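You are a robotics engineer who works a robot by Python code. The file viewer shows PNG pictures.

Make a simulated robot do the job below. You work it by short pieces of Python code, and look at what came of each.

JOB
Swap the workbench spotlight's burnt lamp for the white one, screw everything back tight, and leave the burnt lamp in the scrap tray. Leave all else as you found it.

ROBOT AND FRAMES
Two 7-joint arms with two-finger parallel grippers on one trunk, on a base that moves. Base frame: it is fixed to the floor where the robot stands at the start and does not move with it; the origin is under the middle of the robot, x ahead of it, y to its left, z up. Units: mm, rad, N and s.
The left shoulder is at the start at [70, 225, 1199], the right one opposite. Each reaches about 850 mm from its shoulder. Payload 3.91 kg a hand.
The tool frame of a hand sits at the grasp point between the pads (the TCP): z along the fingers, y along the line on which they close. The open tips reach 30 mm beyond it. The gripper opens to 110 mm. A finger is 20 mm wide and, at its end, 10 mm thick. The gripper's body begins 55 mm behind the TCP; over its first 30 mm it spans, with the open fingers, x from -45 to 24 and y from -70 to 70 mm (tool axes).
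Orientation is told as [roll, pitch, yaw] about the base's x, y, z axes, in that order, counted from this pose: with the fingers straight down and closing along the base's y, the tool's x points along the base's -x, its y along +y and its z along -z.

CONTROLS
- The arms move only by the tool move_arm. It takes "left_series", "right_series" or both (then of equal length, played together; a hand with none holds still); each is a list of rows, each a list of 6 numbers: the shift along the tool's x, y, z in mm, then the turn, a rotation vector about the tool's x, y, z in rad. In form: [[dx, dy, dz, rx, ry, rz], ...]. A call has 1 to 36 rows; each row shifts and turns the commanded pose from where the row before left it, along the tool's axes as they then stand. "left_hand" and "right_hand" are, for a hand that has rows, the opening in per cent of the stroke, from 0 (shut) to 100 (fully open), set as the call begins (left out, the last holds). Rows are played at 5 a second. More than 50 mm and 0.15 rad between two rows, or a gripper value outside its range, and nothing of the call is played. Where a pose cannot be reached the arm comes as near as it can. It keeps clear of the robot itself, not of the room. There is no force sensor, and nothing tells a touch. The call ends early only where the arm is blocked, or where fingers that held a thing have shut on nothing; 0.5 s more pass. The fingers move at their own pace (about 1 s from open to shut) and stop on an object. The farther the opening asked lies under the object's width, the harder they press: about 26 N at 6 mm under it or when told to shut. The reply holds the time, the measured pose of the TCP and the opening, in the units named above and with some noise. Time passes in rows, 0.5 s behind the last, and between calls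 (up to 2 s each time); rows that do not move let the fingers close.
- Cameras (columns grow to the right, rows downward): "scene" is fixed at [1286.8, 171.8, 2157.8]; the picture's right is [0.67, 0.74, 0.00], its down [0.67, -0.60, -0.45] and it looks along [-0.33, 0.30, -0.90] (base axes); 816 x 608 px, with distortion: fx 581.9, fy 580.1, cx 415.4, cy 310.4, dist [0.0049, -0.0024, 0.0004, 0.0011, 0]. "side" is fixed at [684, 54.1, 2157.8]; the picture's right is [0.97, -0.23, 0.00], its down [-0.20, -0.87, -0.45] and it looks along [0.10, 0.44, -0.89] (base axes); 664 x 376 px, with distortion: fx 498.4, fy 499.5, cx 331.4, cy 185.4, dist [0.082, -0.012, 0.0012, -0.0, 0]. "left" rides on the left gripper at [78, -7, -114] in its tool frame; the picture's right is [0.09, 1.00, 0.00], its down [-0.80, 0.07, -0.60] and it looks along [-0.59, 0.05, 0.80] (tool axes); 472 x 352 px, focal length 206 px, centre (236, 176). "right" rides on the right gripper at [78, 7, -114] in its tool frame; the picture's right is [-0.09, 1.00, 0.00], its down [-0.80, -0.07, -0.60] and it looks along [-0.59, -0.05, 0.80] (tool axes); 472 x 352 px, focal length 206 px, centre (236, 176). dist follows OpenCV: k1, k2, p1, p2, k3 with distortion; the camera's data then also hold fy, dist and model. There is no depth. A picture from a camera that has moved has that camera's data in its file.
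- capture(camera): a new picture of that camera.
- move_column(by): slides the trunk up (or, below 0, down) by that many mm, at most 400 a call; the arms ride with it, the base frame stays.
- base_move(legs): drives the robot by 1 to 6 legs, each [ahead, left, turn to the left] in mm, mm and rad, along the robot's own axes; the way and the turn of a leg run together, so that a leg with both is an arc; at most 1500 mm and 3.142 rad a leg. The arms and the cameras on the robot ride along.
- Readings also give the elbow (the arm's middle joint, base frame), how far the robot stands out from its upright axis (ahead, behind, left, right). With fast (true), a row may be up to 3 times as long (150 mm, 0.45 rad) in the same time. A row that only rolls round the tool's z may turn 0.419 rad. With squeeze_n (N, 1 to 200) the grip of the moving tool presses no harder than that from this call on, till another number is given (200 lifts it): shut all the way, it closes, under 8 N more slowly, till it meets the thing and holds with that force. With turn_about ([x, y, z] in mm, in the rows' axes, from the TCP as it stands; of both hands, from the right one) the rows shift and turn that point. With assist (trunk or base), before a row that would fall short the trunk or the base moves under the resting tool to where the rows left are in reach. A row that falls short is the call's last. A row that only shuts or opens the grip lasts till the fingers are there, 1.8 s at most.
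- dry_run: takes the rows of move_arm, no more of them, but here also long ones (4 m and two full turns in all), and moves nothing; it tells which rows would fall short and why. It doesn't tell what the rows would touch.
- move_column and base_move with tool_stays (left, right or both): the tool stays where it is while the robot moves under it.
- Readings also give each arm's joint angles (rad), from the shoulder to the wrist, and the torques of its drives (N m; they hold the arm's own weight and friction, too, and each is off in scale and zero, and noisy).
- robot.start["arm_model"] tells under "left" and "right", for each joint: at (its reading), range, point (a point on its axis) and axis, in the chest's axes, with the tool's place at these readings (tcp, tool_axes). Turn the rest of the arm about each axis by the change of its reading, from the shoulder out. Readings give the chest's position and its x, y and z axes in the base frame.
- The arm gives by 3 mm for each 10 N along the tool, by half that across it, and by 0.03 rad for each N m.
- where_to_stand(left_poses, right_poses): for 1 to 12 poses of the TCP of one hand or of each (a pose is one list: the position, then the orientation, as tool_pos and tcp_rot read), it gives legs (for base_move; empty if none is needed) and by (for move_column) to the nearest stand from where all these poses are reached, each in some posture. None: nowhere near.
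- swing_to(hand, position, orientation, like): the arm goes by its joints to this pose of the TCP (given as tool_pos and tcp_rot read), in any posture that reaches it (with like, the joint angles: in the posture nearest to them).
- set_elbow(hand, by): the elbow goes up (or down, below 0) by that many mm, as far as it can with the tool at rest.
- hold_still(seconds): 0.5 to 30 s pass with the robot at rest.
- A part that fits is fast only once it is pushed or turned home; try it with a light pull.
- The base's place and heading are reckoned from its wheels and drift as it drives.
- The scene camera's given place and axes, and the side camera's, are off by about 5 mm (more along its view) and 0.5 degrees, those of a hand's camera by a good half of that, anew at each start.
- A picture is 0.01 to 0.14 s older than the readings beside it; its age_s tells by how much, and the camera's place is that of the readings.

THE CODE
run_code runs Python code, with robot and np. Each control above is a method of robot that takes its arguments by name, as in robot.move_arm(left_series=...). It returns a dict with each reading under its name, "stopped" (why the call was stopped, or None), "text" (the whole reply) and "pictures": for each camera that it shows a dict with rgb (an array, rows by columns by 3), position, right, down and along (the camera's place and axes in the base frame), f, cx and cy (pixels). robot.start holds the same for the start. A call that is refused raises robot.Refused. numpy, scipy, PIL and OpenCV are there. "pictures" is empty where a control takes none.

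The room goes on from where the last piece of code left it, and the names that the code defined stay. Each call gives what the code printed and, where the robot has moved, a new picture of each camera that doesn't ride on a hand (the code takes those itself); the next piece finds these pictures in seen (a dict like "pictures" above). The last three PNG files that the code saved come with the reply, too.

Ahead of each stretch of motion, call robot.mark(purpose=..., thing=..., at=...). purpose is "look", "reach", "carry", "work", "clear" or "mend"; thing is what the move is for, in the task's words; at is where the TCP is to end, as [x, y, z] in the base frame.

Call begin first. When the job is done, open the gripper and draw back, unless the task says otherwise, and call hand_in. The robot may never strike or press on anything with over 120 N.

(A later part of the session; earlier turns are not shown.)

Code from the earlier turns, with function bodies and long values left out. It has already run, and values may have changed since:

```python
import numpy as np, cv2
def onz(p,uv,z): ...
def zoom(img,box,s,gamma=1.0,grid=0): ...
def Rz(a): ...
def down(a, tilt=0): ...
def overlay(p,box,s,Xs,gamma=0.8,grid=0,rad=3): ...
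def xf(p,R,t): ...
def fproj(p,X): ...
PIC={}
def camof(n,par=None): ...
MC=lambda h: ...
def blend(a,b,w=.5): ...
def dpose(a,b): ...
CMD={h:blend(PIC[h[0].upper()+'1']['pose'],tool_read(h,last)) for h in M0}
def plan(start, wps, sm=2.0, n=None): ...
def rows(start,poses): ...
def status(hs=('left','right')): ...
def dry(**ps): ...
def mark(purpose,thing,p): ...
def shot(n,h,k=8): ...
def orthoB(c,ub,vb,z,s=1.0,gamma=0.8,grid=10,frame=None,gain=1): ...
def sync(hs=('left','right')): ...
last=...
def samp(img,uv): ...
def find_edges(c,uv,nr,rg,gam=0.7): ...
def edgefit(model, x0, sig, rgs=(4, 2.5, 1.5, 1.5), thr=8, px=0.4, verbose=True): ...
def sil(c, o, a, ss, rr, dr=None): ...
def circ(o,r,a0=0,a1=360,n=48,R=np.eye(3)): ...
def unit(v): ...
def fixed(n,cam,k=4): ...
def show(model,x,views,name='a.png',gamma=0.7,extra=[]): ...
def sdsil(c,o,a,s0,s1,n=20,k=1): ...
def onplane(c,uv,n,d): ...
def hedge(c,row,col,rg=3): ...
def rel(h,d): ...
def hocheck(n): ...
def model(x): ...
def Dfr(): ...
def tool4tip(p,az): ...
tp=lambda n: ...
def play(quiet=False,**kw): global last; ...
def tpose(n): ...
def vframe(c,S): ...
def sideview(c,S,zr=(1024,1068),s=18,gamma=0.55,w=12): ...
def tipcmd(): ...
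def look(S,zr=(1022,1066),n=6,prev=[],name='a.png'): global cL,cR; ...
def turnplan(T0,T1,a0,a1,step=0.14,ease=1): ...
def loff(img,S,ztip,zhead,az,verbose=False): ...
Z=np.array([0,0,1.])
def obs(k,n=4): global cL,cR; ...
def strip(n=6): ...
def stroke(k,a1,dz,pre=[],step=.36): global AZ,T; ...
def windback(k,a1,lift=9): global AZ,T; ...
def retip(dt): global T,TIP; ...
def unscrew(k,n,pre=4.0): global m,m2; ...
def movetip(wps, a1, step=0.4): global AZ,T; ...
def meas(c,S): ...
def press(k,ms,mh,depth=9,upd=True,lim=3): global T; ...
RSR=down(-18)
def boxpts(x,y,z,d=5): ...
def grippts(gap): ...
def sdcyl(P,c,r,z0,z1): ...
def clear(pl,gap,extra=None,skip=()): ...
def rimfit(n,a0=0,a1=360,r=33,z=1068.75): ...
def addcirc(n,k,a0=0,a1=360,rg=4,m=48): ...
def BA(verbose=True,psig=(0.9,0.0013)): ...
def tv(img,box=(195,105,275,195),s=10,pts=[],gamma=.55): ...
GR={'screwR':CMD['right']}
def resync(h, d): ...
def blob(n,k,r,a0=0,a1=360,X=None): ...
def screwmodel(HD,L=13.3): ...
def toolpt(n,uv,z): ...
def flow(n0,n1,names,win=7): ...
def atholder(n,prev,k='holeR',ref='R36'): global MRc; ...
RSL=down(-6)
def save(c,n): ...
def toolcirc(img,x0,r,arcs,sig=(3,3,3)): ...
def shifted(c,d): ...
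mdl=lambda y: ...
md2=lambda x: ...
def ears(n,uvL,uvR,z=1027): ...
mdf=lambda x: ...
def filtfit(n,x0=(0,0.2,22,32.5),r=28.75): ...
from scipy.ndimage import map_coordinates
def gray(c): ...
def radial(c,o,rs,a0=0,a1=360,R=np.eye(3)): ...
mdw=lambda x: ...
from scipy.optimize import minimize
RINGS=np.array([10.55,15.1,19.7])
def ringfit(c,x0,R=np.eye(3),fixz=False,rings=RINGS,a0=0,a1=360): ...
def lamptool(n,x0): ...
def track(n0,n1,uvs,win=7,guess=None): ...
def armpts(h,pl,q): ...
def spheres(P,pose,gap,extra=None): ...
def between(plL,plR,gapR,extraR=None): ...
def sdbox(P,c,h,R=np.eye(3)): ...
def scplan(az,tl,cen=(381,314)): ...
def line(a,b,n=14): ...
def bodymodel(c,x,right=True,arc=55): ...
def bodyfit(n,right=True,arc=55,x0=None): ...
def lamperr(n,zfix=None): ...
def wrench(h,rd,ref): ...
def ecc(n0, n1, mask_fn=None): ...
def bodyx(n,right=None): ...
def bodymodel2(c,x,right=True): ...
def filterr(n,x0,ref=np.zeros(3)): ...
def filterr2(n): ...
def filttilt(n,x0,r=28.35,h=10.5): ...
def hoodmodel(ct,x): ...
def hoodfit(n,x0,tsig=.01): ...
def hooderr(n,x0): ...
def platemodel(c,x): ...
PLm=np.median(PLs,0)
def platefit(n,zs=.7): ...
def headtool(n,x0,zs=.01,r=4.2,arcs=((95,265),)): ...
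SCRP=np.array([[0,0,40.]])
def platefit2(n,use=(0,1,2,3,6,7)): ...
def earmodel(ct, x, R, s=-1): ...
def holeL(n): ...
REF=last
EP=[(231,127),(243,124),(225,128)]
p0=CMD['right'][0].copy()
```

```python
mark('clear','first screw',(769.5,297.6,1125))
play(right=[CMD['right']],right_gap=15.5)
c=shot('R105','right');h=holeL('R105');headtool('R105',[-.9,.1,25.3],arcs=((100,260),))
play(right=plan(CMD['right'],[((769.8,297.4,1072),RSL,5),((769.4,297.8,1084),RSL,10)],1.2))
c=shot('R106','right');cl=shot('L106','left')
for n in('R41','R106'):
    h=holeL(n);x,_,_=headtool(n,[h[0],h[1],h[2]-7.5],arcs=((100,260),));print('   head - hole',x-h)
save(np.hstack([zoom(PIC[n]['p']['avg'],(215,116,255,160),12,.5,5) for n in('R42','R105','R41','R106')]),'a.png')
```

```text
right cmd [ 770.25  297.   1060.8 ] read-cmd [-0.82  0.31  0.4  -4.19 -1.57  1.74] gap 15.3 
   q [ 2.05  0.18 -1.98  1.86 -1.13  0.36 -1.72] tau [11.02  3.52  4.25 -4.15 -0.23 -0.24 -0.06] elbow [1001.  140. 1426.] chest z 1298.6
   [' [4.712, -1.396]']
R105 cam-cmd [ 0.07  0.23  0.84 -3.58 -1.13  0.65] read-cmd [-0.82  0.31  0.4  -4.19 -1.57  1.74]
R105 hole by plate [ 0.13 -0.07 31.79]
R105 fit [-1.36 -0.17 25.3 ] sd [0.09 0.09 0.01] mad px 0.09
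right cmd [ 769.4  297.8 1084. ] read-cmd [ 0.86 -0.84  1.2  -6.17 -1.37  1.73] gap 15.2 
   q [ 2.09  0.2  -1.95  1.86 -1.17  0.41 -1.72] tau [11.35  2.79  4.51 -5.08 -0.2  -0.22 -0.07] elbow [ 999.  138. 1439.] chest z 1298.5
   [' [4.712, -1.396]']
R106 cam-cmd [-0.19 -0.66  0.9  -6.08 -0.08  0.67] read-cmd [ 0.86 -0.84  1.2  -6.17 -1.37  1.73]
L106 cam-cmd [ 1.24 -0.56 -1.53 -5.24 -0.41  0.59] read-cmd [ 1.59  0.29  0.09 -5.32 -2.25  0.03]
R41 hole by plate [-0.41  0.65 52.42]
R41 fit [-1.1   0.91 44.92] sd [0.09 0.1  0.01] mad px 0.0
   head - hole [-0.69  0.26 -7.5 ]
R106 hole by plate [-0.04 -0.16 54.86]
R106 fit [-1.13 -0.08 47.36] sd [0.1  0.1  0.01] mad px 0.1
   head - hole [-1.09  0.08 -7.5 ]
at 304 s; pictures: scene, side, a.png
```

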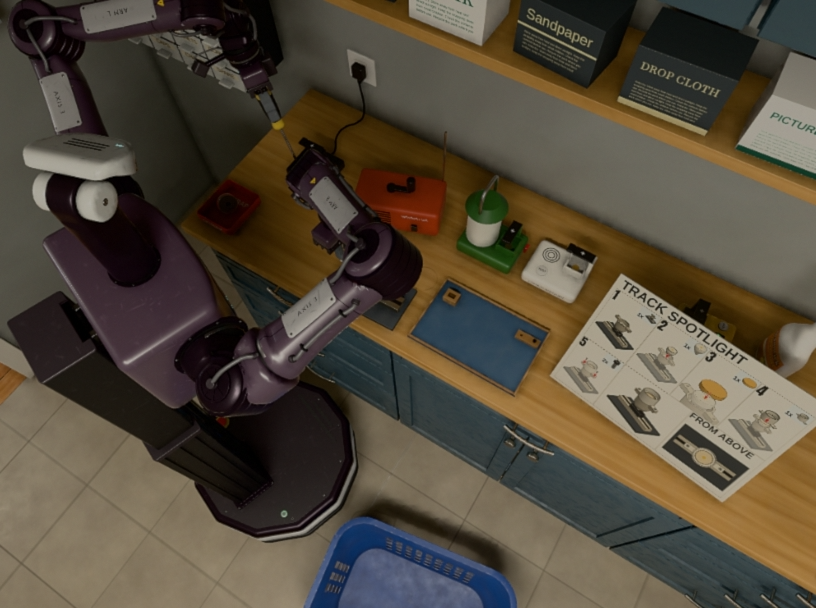

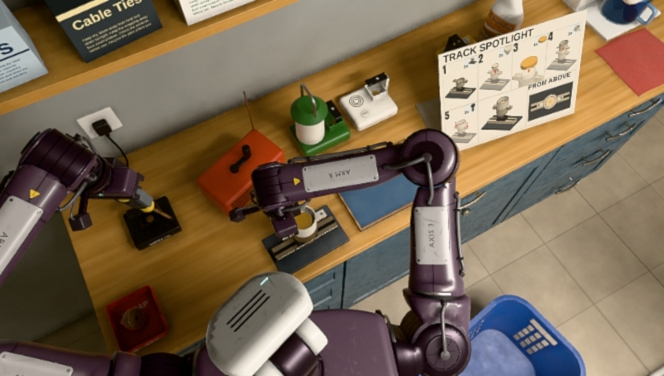

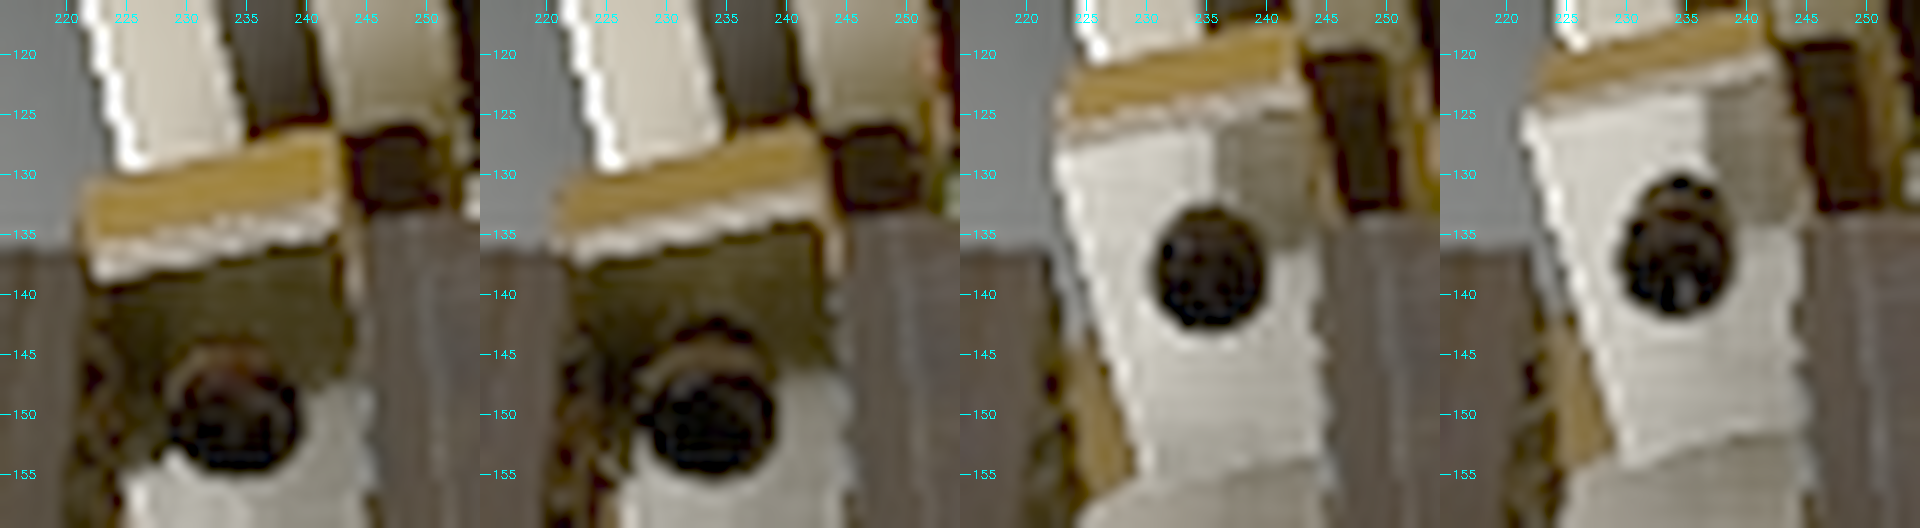

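```python
p0=CMD['right'][0];hr=GR['holeR'][0];tg=np.array([hr[0]-.3,hr[1]+.5,982.])
pl=plan(CMD['right'],[((p0[0],p0[1],1122),RSL,18),((850,312,1128),down(-8),35),((1150,372,1065),down(-16),44),((tg[0]-3,tg[1],1020),RSR,35),(tg,RSR,18)],2.0)
m=clear(pl,16);r=dry(right=pl)
if 'every row' in r['text'] and m>6:
    mark('reach','second screw in the block',(tg[0],tg[1],963))
    play(right=pl)
    c=shot('R107','right')
    save(np.hstack([zoom(PIC[n]['p']['avg'],(205,105,265,175),12,0.5,10) for n in('R36','R107')]),'a.png')
```

```text
clear {'body': (33.3, 0), 'hood': (10.4, 0), 'ears': (27.6, 0), 'card': (16.6, 18), 'bench': (38.0, 18), 'tray': (30.7, 18)}
dry 19 every row is in reach
right cmd [1223.1   382.09  982.  ] read-cmd [ 2.4   3.21  2.3  -0.92 -2.85  3.18] gap 15.2 
   q [ 1.72  0.44 -2.48  0.68 -1.06  0.72 -2.79] tau [15.89 -0.61  1.37 -7.67 -0.03 -0.19 -0.07] elbow [1074.  125. 1323.] chest z 1298.3
   [' [6.109, -0.175]']
R107 cam-cmd [ 2.84  2.08  1.33  1.42 -2.46  1.78] read-cmd [ 2.4   3.21  2.3  -0.92 -2.85  3.18]
at 308 s; pictures: scene, side, a.png
```

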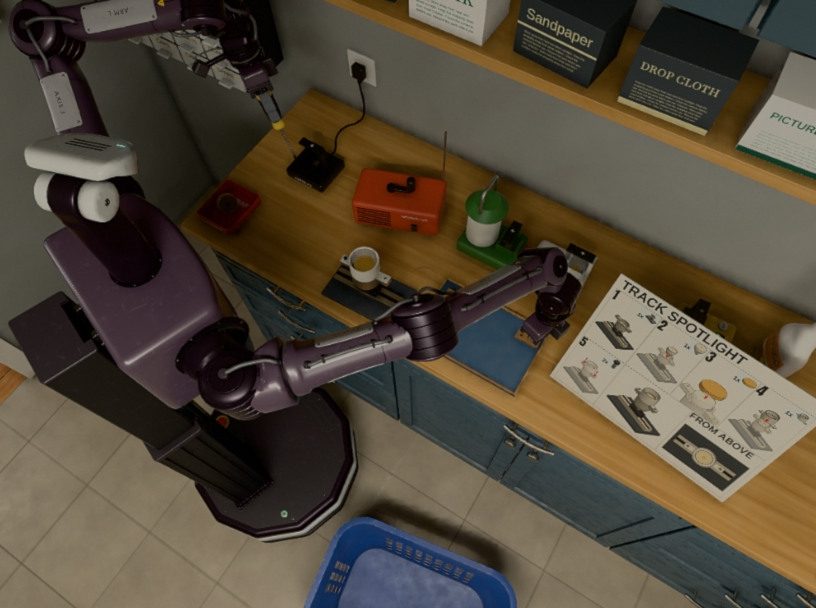

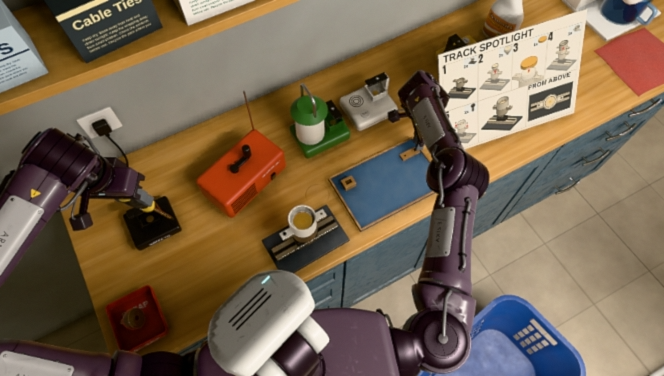

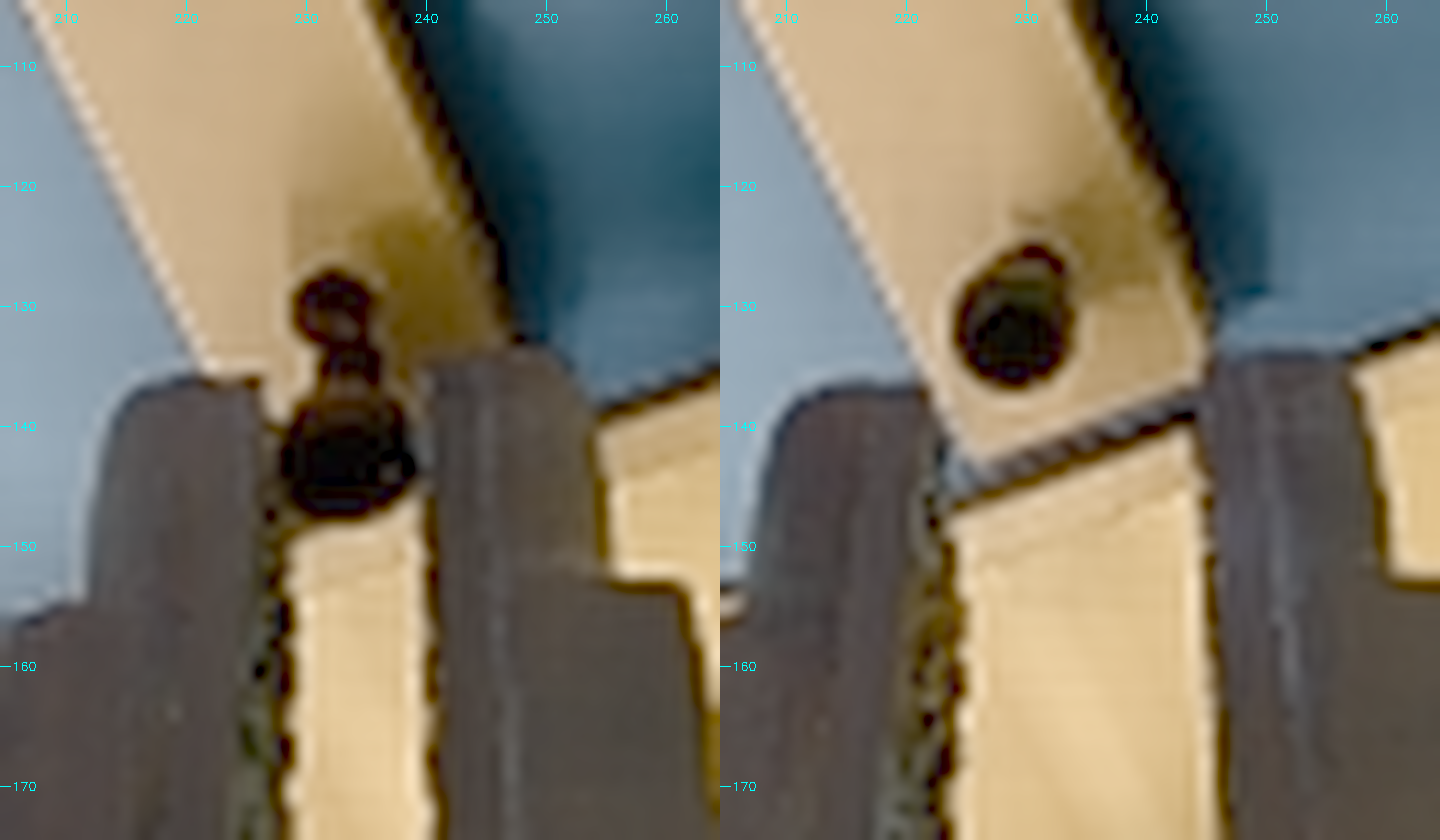

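```python
ZH=938.3
x0=toolpt('R107',(228.7,132.5),ZH);xh,ct,md=headtool('R107',x0)
tg=rel('right',[(xh[0]-4.3)*.8,(xh[1]-.15)*.8,xh[2]-34])
play(right=plan(CMD['right'],[(tg[0],RSR,6)],1.2))
c=shot('R108','right');p,R=tpose('R108');xh,ct,md=headtool('R108',[4.3,.15,p[2]-ZH]);ims=[overlay(ct,(210,115,260,165),14,[circ(xh,4.2)],.5,10)]
if abs(xh[1])<2 and abs(xh[0]-4.3)<2.2:
    tg=rel('right',[(xh[0]-4.3)*.5,(xh[1]-.15)*.5,xh[2]-25.2])
    play(right=plan(CMD['right'],[(tg[0],RSR,4)],1.2))
    c=shot('R109','right');p,R=tpose('R109');xh,ct,md=headtool('R109',[4.3,.15,p[2]-ZH]);ims+=[overlay(ct,(210,115,260,165),14,[circ(xh,4.2)],.5,10)]
save(np.hstack(ims),'a.png')
```

```text
R107 fit [ 4.83 -3.92 45.5 ] sd [0.1  0.09 0.01] mad px 0.1
right cmd [1221.69  379.13  970.5 ] read-cmd [ 0.03  1.14  2.9   0.03 -3.16  3.18] gap 15.2 
   q [ 1.71  0.47 -2.45  0.72 -1.05  0.67 -2.77] tau [16.13  0.56  1.89 -6.66 -0.18 -0.34 -0.07] elbow [1080.  118. 1320.] chest z 1298.3
   [' [6.283, -0.175]']
R108 cam-cmd [-0.1   2.63  0.93 -0.03 -3.11  1.5 ] read-cmd [ 0.03  1.14  2.9   0.03 -3.16  3.18]
R108 fit [ 3.07  1.47 34.11] sd [0.09 0.09 0.01] mad px 0.09
right cmd [1222.47  379.57  961.59] read-cmd [-0.83  0.83  2.81 -0.92 -2.85  3.18] gap 15.2 
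   q [ 1.69  0.47 -2.45  0.72 -1.03  0.66 -2.77] tau [16.04 -0.03  1.91 -6.99 -0.02 -0.35 -0.06] elbow [1082.  119. 1317.] chest z 1298.3
   [' [6.283, -0.349]']
R109 cam-cmd [-1.98 -0.31  1.17 -0.91 -1.73  0.72] read-cmd [-0.83  0.83  2.81 -0.92 -2.85  3.18]
R109 fit [ 3.94  0.46 25.28] sd [0.19 0.16 0.01] mad px 0.27
at 311 s; pictures: scene, side, a.png
```

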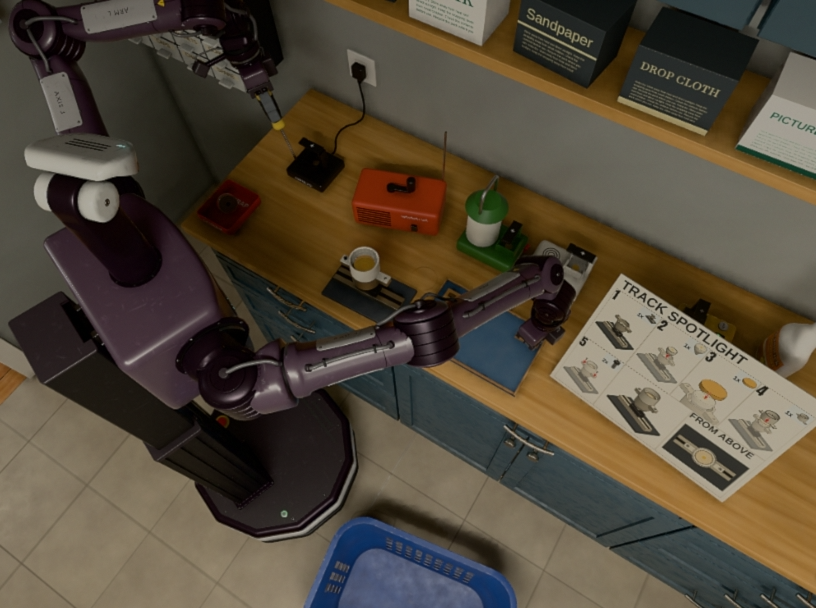

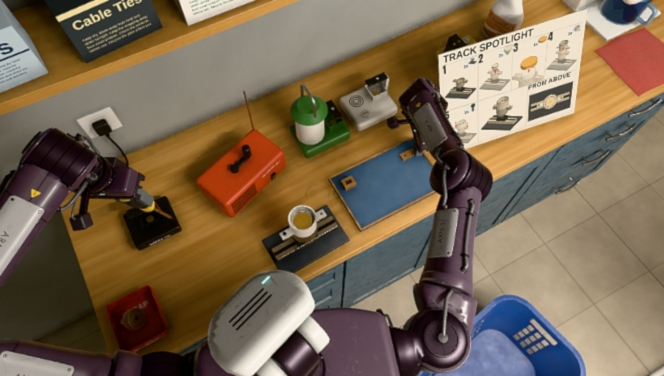

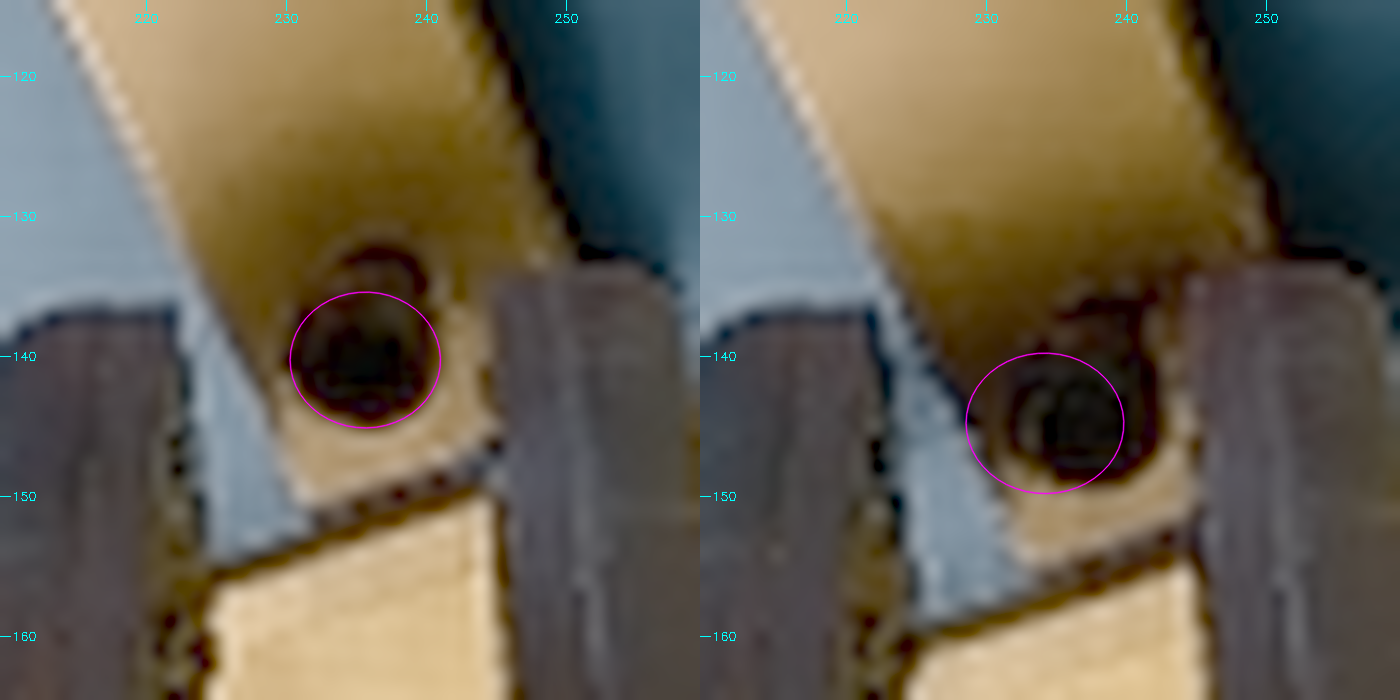

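```python
xh,ct,md=headtool('R109',toolpt('R109',(237,144.6),ZH))
tg=rel('right',[0,2.0,0])
play(right=[(tg[0],RSR)])
c=shot('R110','right');u=track('R109','R110',[(237,146)],6,[(233.8,146)])[0];print(u);xh,ct,md=headtool('R110',toolpt('R110',u-[0,1.4],ZH))
save(overlay(ct,(210,115,260,165),14,[circ(xh,4.2)],.5,10),'a.png')
```

```text
R109 fit [ 3.88  2.71 25.27] sd [0.09 0.1  0.01] mad px 0.1
right cmd [1223.09  381.47  961.59] read-cmd [-1.14  0.3   1.91 -0.92 -2.86  4.18] gap 15.2 
   q [ 1.68  0.46 -2.45  0.7  -1.03  0.68 -2.77] tau [16.24  0.8   1.84 -7.21 -0.21 -0.35 -0.06] elbow [1081.  120. 1316.] chest z 1298.3
   [' [6.109, -0.175]']
R110 cam-cmd [-1.18  1.28  1.62 -0.2  -4.17  3.24] read-cmd [-1.14  0.3   1.91 -0.92 -2.86  4.18]
[233.55 147.37]
R110 fit [ 3.14  0.09 25.04] sd [0.09 0.1  0.01] mad px 0.1
at 311 s; pictures: scene, side, a.png
```

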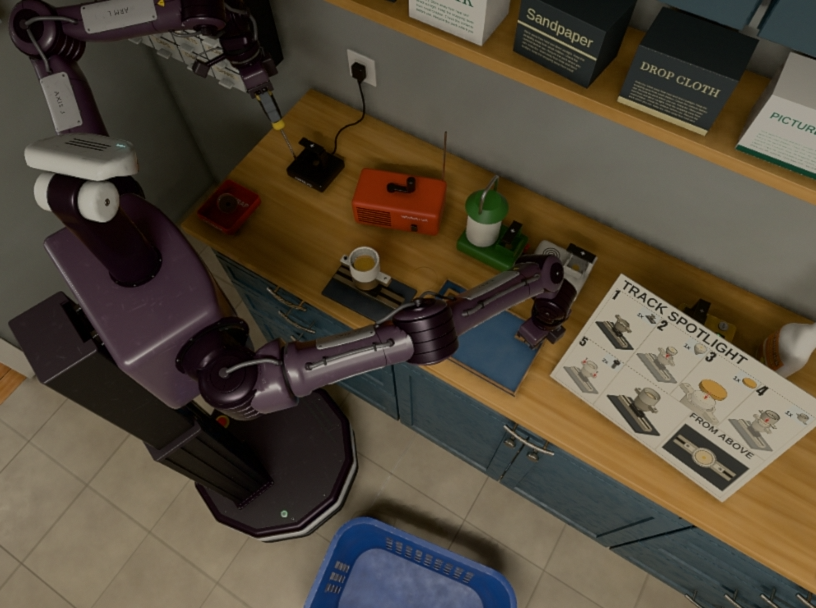

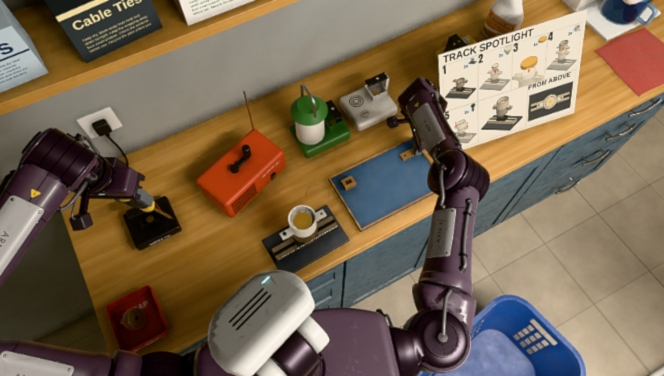

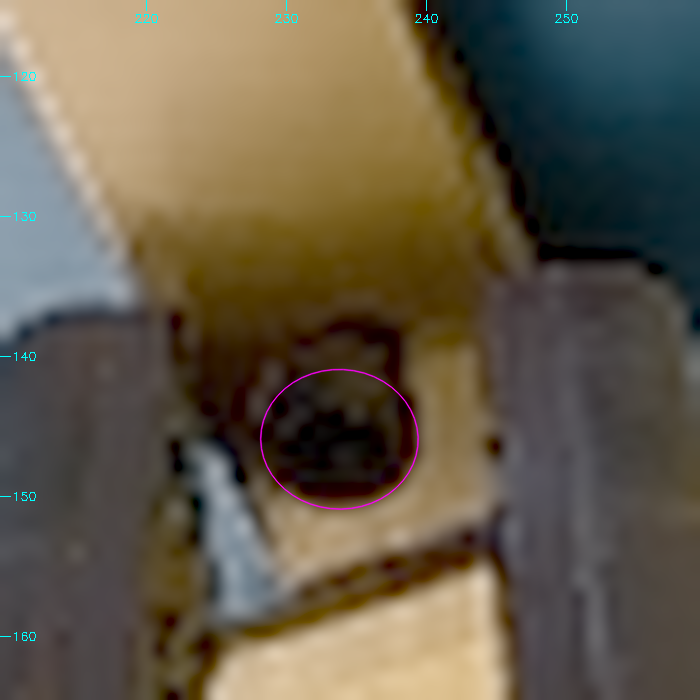

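```python
play(right=[CMD['right']],right_gap=0,squeeze_n=12)
p0=CMD['right'][0];tg=np.array([876.5,300.5,1085.])
pl=plan(CMD['right'],[(p0+[0,0,10],RSR,4),(p0+[-2,0,50],RSR,22),((1150,368,1070),RSR,42),((930,312,1118),RSR,44),((tg[0]+2,tg[1],1115),RSR,28),(tg,RSR,14)],1.8)
m=clear(pl[3:],8,SCRP);r=dry(right=pl)
if 7.3<last['right_finger_gap']<8.8 and m>6 and 'every row' in r['text']:
    mark('carry',"second screw to the hood's right ear",(tg[0],tg[1],1063))
    play(right=pl)
    c=shot('R111','right')
    save(np.hstack([zoom(PIC[n]['p']['avg'],(205,105,265,170),14,0.5,5) for n in('R35','R111')]),'a.png')
    save(np.hstack([zoom(PIC[n]['p']['avg'],(130,0,290,170),6,0.7,10) for n in('R35','R111')]),'b.png')
```

```text
right cmd [1223.09  381.47  961.59] read-cmd [-0.97 -0.17  2.41 -2.82 -2.24  4.18] gap 8.4 
   q [ 1.68  0.45 -2.46  0.7  -1.03  0.68 -2.77] tau [16.34  1.02  1.69 -6.91 -0.17 -0.31 -0.1 ] elbow [1081.  120. 1316.] chest z 1298.3
   [' [6.109, -0.175]']
clear {'body': (27.1, 14), 'hood': (7.4, 14), 'ears': (14.0, 14), 'card': (17.7, 0), 'bench': (30.1, 0), 'tray': (22.8, 0)}
dry 18 every row is in reach
right cmd [ 876.5  300.5 1085. ] read-cmd [-1.24 -1.16  2.    2.86 -0.92  4.18] gap 8.5 
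   q [ 2.14  0.46 -2.07  1.91 -1.18  0.39 -1.76] tau [11.08  1.87  4.19 -4.25  0.   -0.36 -0.13] elbow [1062.   88. 1438.] chest z 1298.0
   [' [4.712, -1.396]']
R111 cam-cmd [-2.44 -0.83  0.57  2.61  0.7   1.88] read-cmd [-1.24 -1.16  2.    2.86 -0.92  4.18]
at 317 s; pictures: scene, side, a.png, b.png
```

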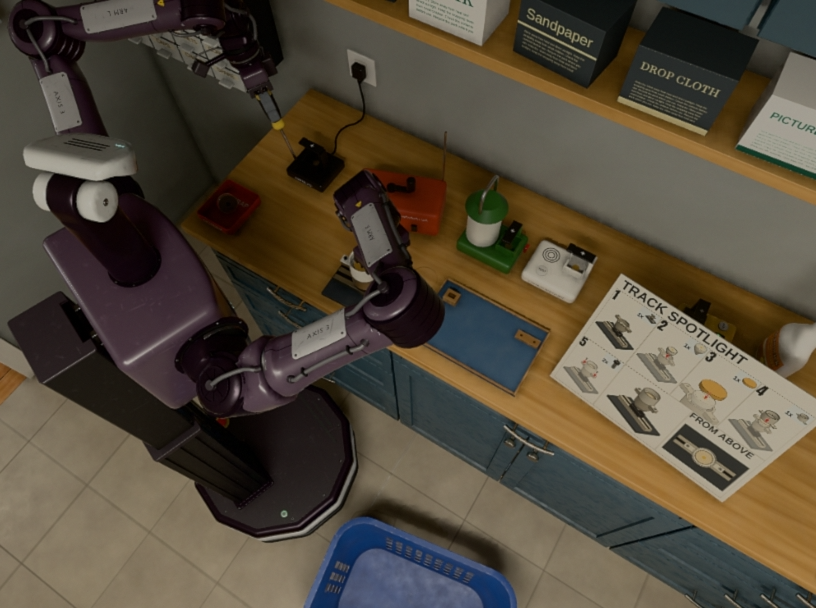

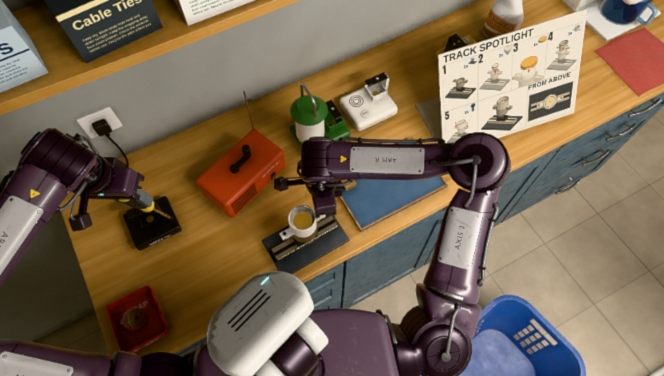

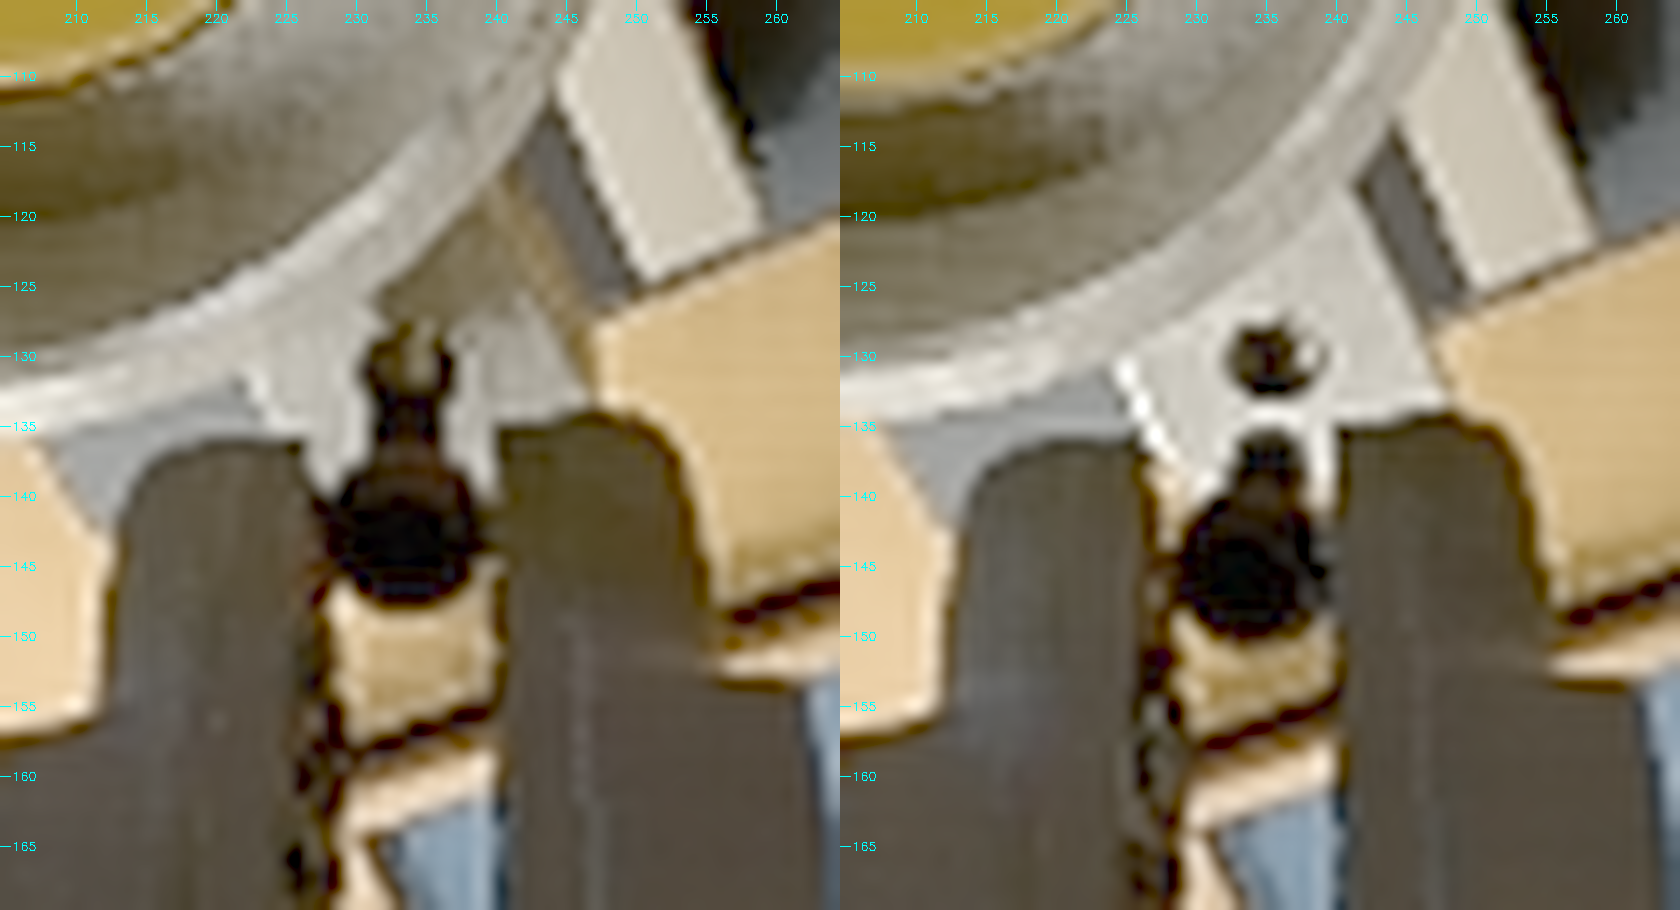

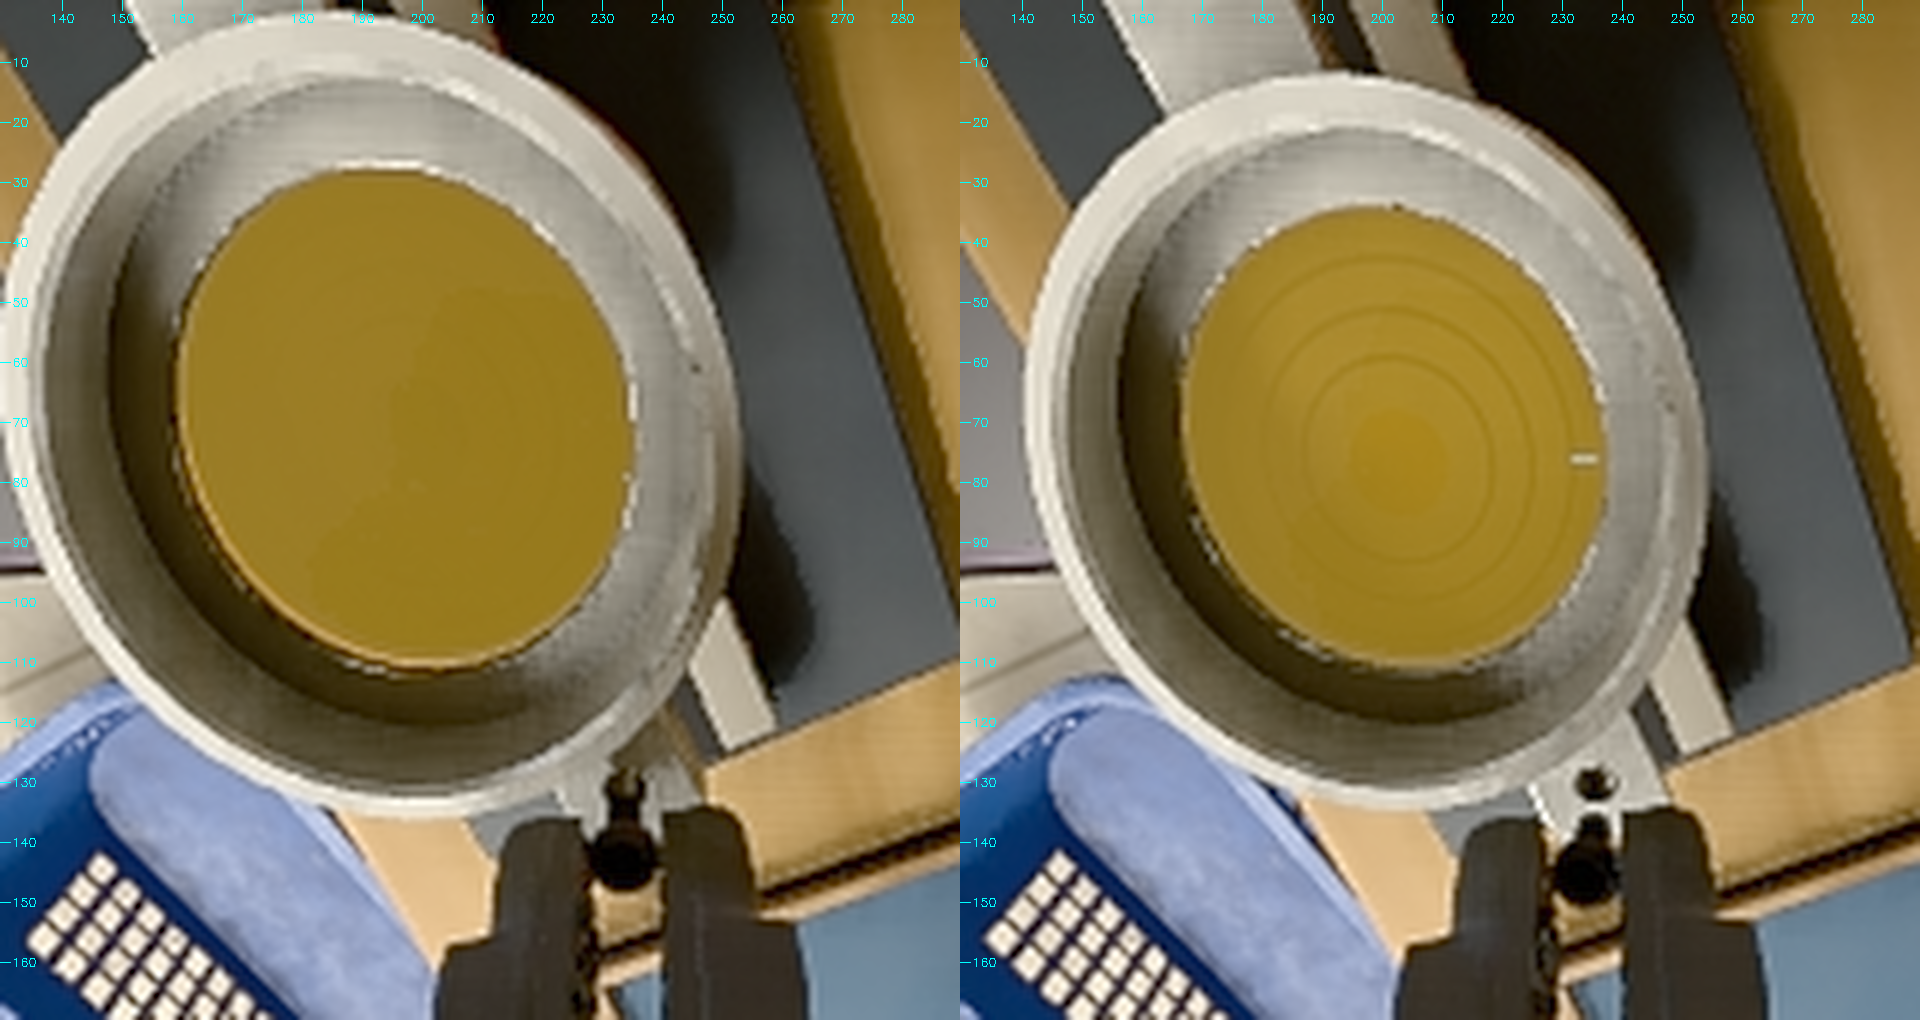

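```python
def fixR(c,x):
    o=np.array([x[0],x[1],x[2]-125.5]);R=Rz(x[3])
    L=[line((-20,PLm[1],0),(90,PLm[1],0),50),line((-40,PLm[0],0),(5,PLm[0],0),20),line((x[4],26,0),(x[4],56,0),14)]
    return [(c,X@R.T+o) for X in L]
def rightfit(n,rings=True):
    k=camof(n);p,R=tpose(n);ct=dict(MC('right'),avg=k['avg'])
    rim=edgefit(lambda x:[(k,circ(x[:3],33,25,155,50)),(k,circ(x[:3],33,205,335,50))],[822,299.3,1068],[4,4,2],rgs=(6,3,1.5,1.2),thr=4,verbose=False)
    lt,s=ringfit(ct,R.T@(rim-Z*22.3-p),rings=RINGS);f=p+R@lt
    x=edgefit(lambda x:fixR(k,x),[*f,2.1,100],[1e-3,2,1e-3,1,3],rgs=(3,2,1.2,1.2),thr=4,verbose=False)
    th=f+Rz(x[3])@[51.85,0,-14.8]
    print(n,'rim-lamp',(rim-f).round(2),'rings',s,'plate dv',round(x[1]-f[1],2),'az',round(x[3],2),'end',round(x[4],2),'| thread axis in tool',R.T@(th-p))
    return R.T@(th-p),x,rim
for n in('R33','R34','R35'): rightfit(n);headtool(n,[4.8,.1,24.5],arcs=((130,230),))
th,x,rim=rightfit('R111');p,R=tpose('R111');ct=dict(MC('right'),avg=c['avg'])
hole=edgefit(lambda x:[(ct,circ(x[:3],x[3],100,330,30))],[*toolpt('R111',(235.6,130),p[2]-th[2]),2.8],[2,2,.01,.1],rgs=(2,1.2,1.2))
tip=edgefit(lambda x:[(ct,circ(x[:3],x[3],-90,90,20))],[3.2,1.1,37.8,2.23],[2,2,.01,.1],rgs=(2,1.2,1.2))
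hd,_,_=headtool('R111',[3.1,.1,25.2],arcs=((110,250),))
save(np.hstack([overlay(ct,(215,115,255,160),20,[circ(hole[:3],hole[3]),circ(tip[:3],tip[3],-90,90),th,circ(hd,4.2,110,250)],.6,5),overlay(c,(115,0,300,180),5,[X for _,X in fixR(c,x)]+[circ(rim,33)],.7,20)]),'a.png')
```

```text
R33 rim-lamp [ 2.06 -3.1   3.14] rings -0.102 plate dv 0.86 az 1.92 end 100.47 | thread axis in tool [ 6.93  2.8  15.79]
R33 fit [ 4.6   0.35 24.5 ] sd [0.07 0.13 0.01] mad px 0.05
R34 rim-lamp [ 0.71 -3.61  3.68] rings -0.107 plate dv 0.39 az 2.22 end 100.0 | thread axis in tool [ 8.27  3.06 15.52]
R34 fit [ 4.11 -1.2  24.5 ] sd [0.14 0.25 0.01] mad px 0.18
R35 rim-lamp [ 1.89 -3.31  0.94] rings -0.136 plate dv 0.19 az 2.18 end 100.5 | thread axis in tool [ 7.66  3.02 29.48]
R35 fit [ 5.62  0.1  24.5 ] sd [0.07 0.13 0.01] mad px 0.09
R111 rim-lamp [ 3.41  0.51 20.75] rings -0.072 plate dv -1.88 az 2.11 end 100.46 | thread axis in tool [ 4.41 -0.32 58.75]
fit [ 0.41  1.24 58.76  2.92] sd [0.14 0.13 0.01 0.1 ] mad px 0.09
fit [ 3.44  1.1  37.8   2.19] sd [0.16 0.11 0.01 0.09] mad px 0.08
R111 fit [ 3.19  0.35 25.2 ] sd [0.09 0.11 0.01] mad px 0.1
at 317 s; pictures: a.png
```

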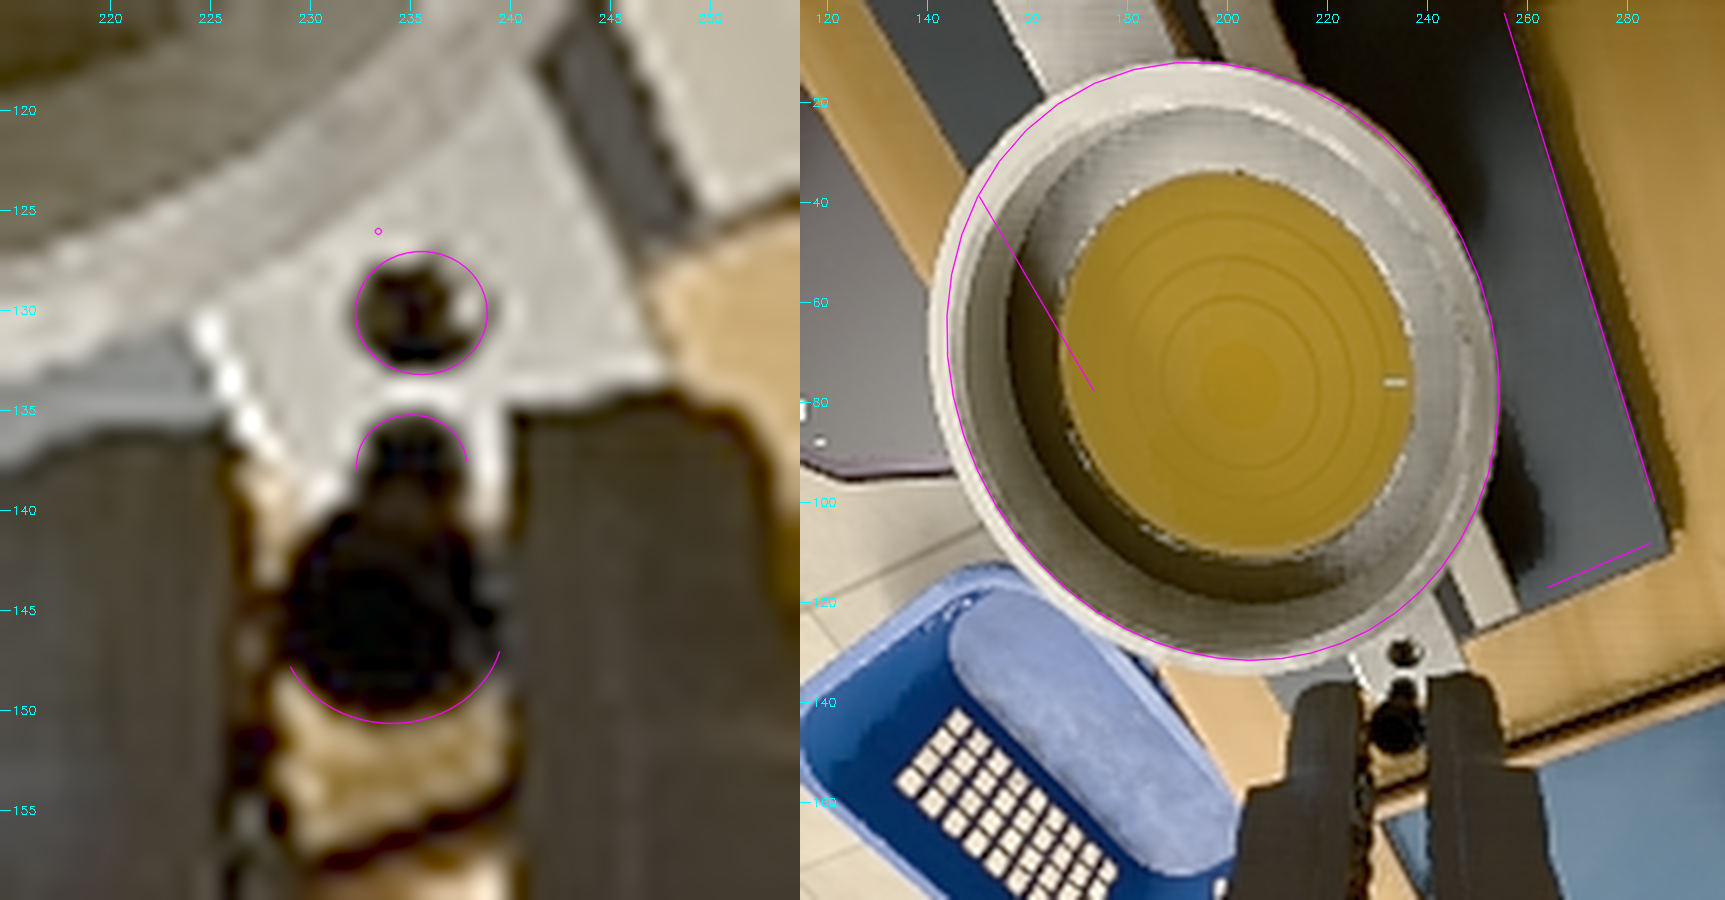

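```python
def ringfit2(ct,x0,zs=1.0,rings=RINGS):
    g=gray(ct)
    def sc(x):
        s=0
        for r in rings:
            v=[map_coordinates(g,fproj(ct,circ(x,r+d,0,360,120))[:,::-1].T,order=3,prefilter=False) for d in(-1.0,0,1.0)]
            s+=np.clip(v[1]-(v[0]+v[2])/2,-.04,.04).mean()
        return s+2e-4*((x[2]-x0[2])/zs)**2
    best=min((sc(np.array(x0)+[a,b,0]),a,b) for a in np.arange(-2,2.1,.5) for b in np.arange(-2,2.1,.5));x=np.array(x0)+[best[1],best[2],0]
    x=minimize(sc,x,method='Nelder-Mead',options=dict(xatol=.005,fatol=1e-8,initial_simplex=x+np.r_[[[0,0,0]],np.eye(3)*.3])).x;return x,round(sc(x),4)
def fixR(c,x):
    o=np.array([x[0],x[1],x[2]-125.5]);R=Rz(x[3])
    L=[line((-20,PLm[1],0),(90,PLm[1],0),50),line((-95,PLm[0],0),(-50,PLm[0],0),20),line((x[4],26,0),(x[4],56,0),14)]
    return [(c,X@R.T+o) for X in L]
def rightfit(n,uv=None):
    k=camof(n);p,R=tpose(n);ct=dict(MC('right'),avg=k['avg'])
    f0=np.array([822.6,298.9,1045.7]) if uv is None else onz(k,uv,1045.7)
    lt,s=ringfit2(ct,R.T@(f0-p));f=p+R@lt
    rim=edgefit(lambda x:[(k,circ(x[:3],33,25,155,50)),(k,circ(x[:3],33,205,335,50))],f+[0,0,23],[2,2,1],rgs=(2.5,1.5,1.2),thr=4,verbose=False)
    x=edgefit(lambda x:fixR(k,x),[*f,2.1,100],[1e-3,2,1e-3,1,3],rgs=(3,2,1.2,1.2),thr=4,verbose=False)
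    th=f+Rz(x[3])@[51.85,0,-14.8]
    print(n,'lamp',f.round(1),'rim-lamp',(rim-f).round(2),'rings',s,'plate dv',round(x[1]-f[1],2),'az',round(x[3],2),'end',round(x[4],2),'| thread axis in tool',R.T@(th-p))
    return R.T@(th-p),x,rim,f
for n in('R33','R34','R35'): rightfit(n)
th,x,rim,f=rightfit('R111',(202.7,77));p,R=tpose('R111');ct=dict(MC('right'),avg=c['avg'])
hole=edgefit(lambda x:[(ct,circ(x[:3],x[3],100,330,30))],[*toolpt('R111',(235.6,130),p[2]-th[2]),2.8],[2,2,.01,.1],rgs=(2,1.2,1.2))
save(np.hstack([overlay(ct,(215,115,255,160),20,[circ(hole[:3],hole[3]),circ(tip[:3],tip[3],-90,90),th,circ(hd,4.2,110,250)],.6,5),overlay(c,(115,0,300,180),5,[X for _,X in fixR(c,x)]+[circ(rim,33),circ(f,15.1,0,200)],.7,20)]),'a.png')
```

```text
R33 lamp [ 823.1  299.4 1046.1] rim-lamp [ 0.13 -0.3  22.49] rings -0.0155 plate dv -1.1 az 1.74 end 100.23 | thread axis in tool [ 4.17  0.31 31.16]
R34 lamp [ 823.5  298.3 1045.8] rim-lamp [ 0.08 -0.35 22.08] rings -0.0145 plate dv -1.18 az 1.69 end 100.28 | thread axis in tool [ 5.43  0.17 30.86]
R35 lamp [ 823.1  299.4 1046.1] rim-lamp [ 0.16 -0.26 22.55] rings -0.0143 plate dv -1.3 az 1.7 end 100.06 | thread axis in tool [ 4.97 -0.04 46.61]
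R111 lamp [ 822.7  298.2 1045.4] rim-lamp [-0.87  0.73 22.32] rings -0.0918 plate dv -0.88 az 1.56 end 100.1 | thread axis in tool [ 0.07 -0.11 55.68]
fit [ 1.8   1.37 55.69  2.88] sd [0.13 0.12 0.01 0.09] mad px 0.1
at 317 s; pictures: a.png
```

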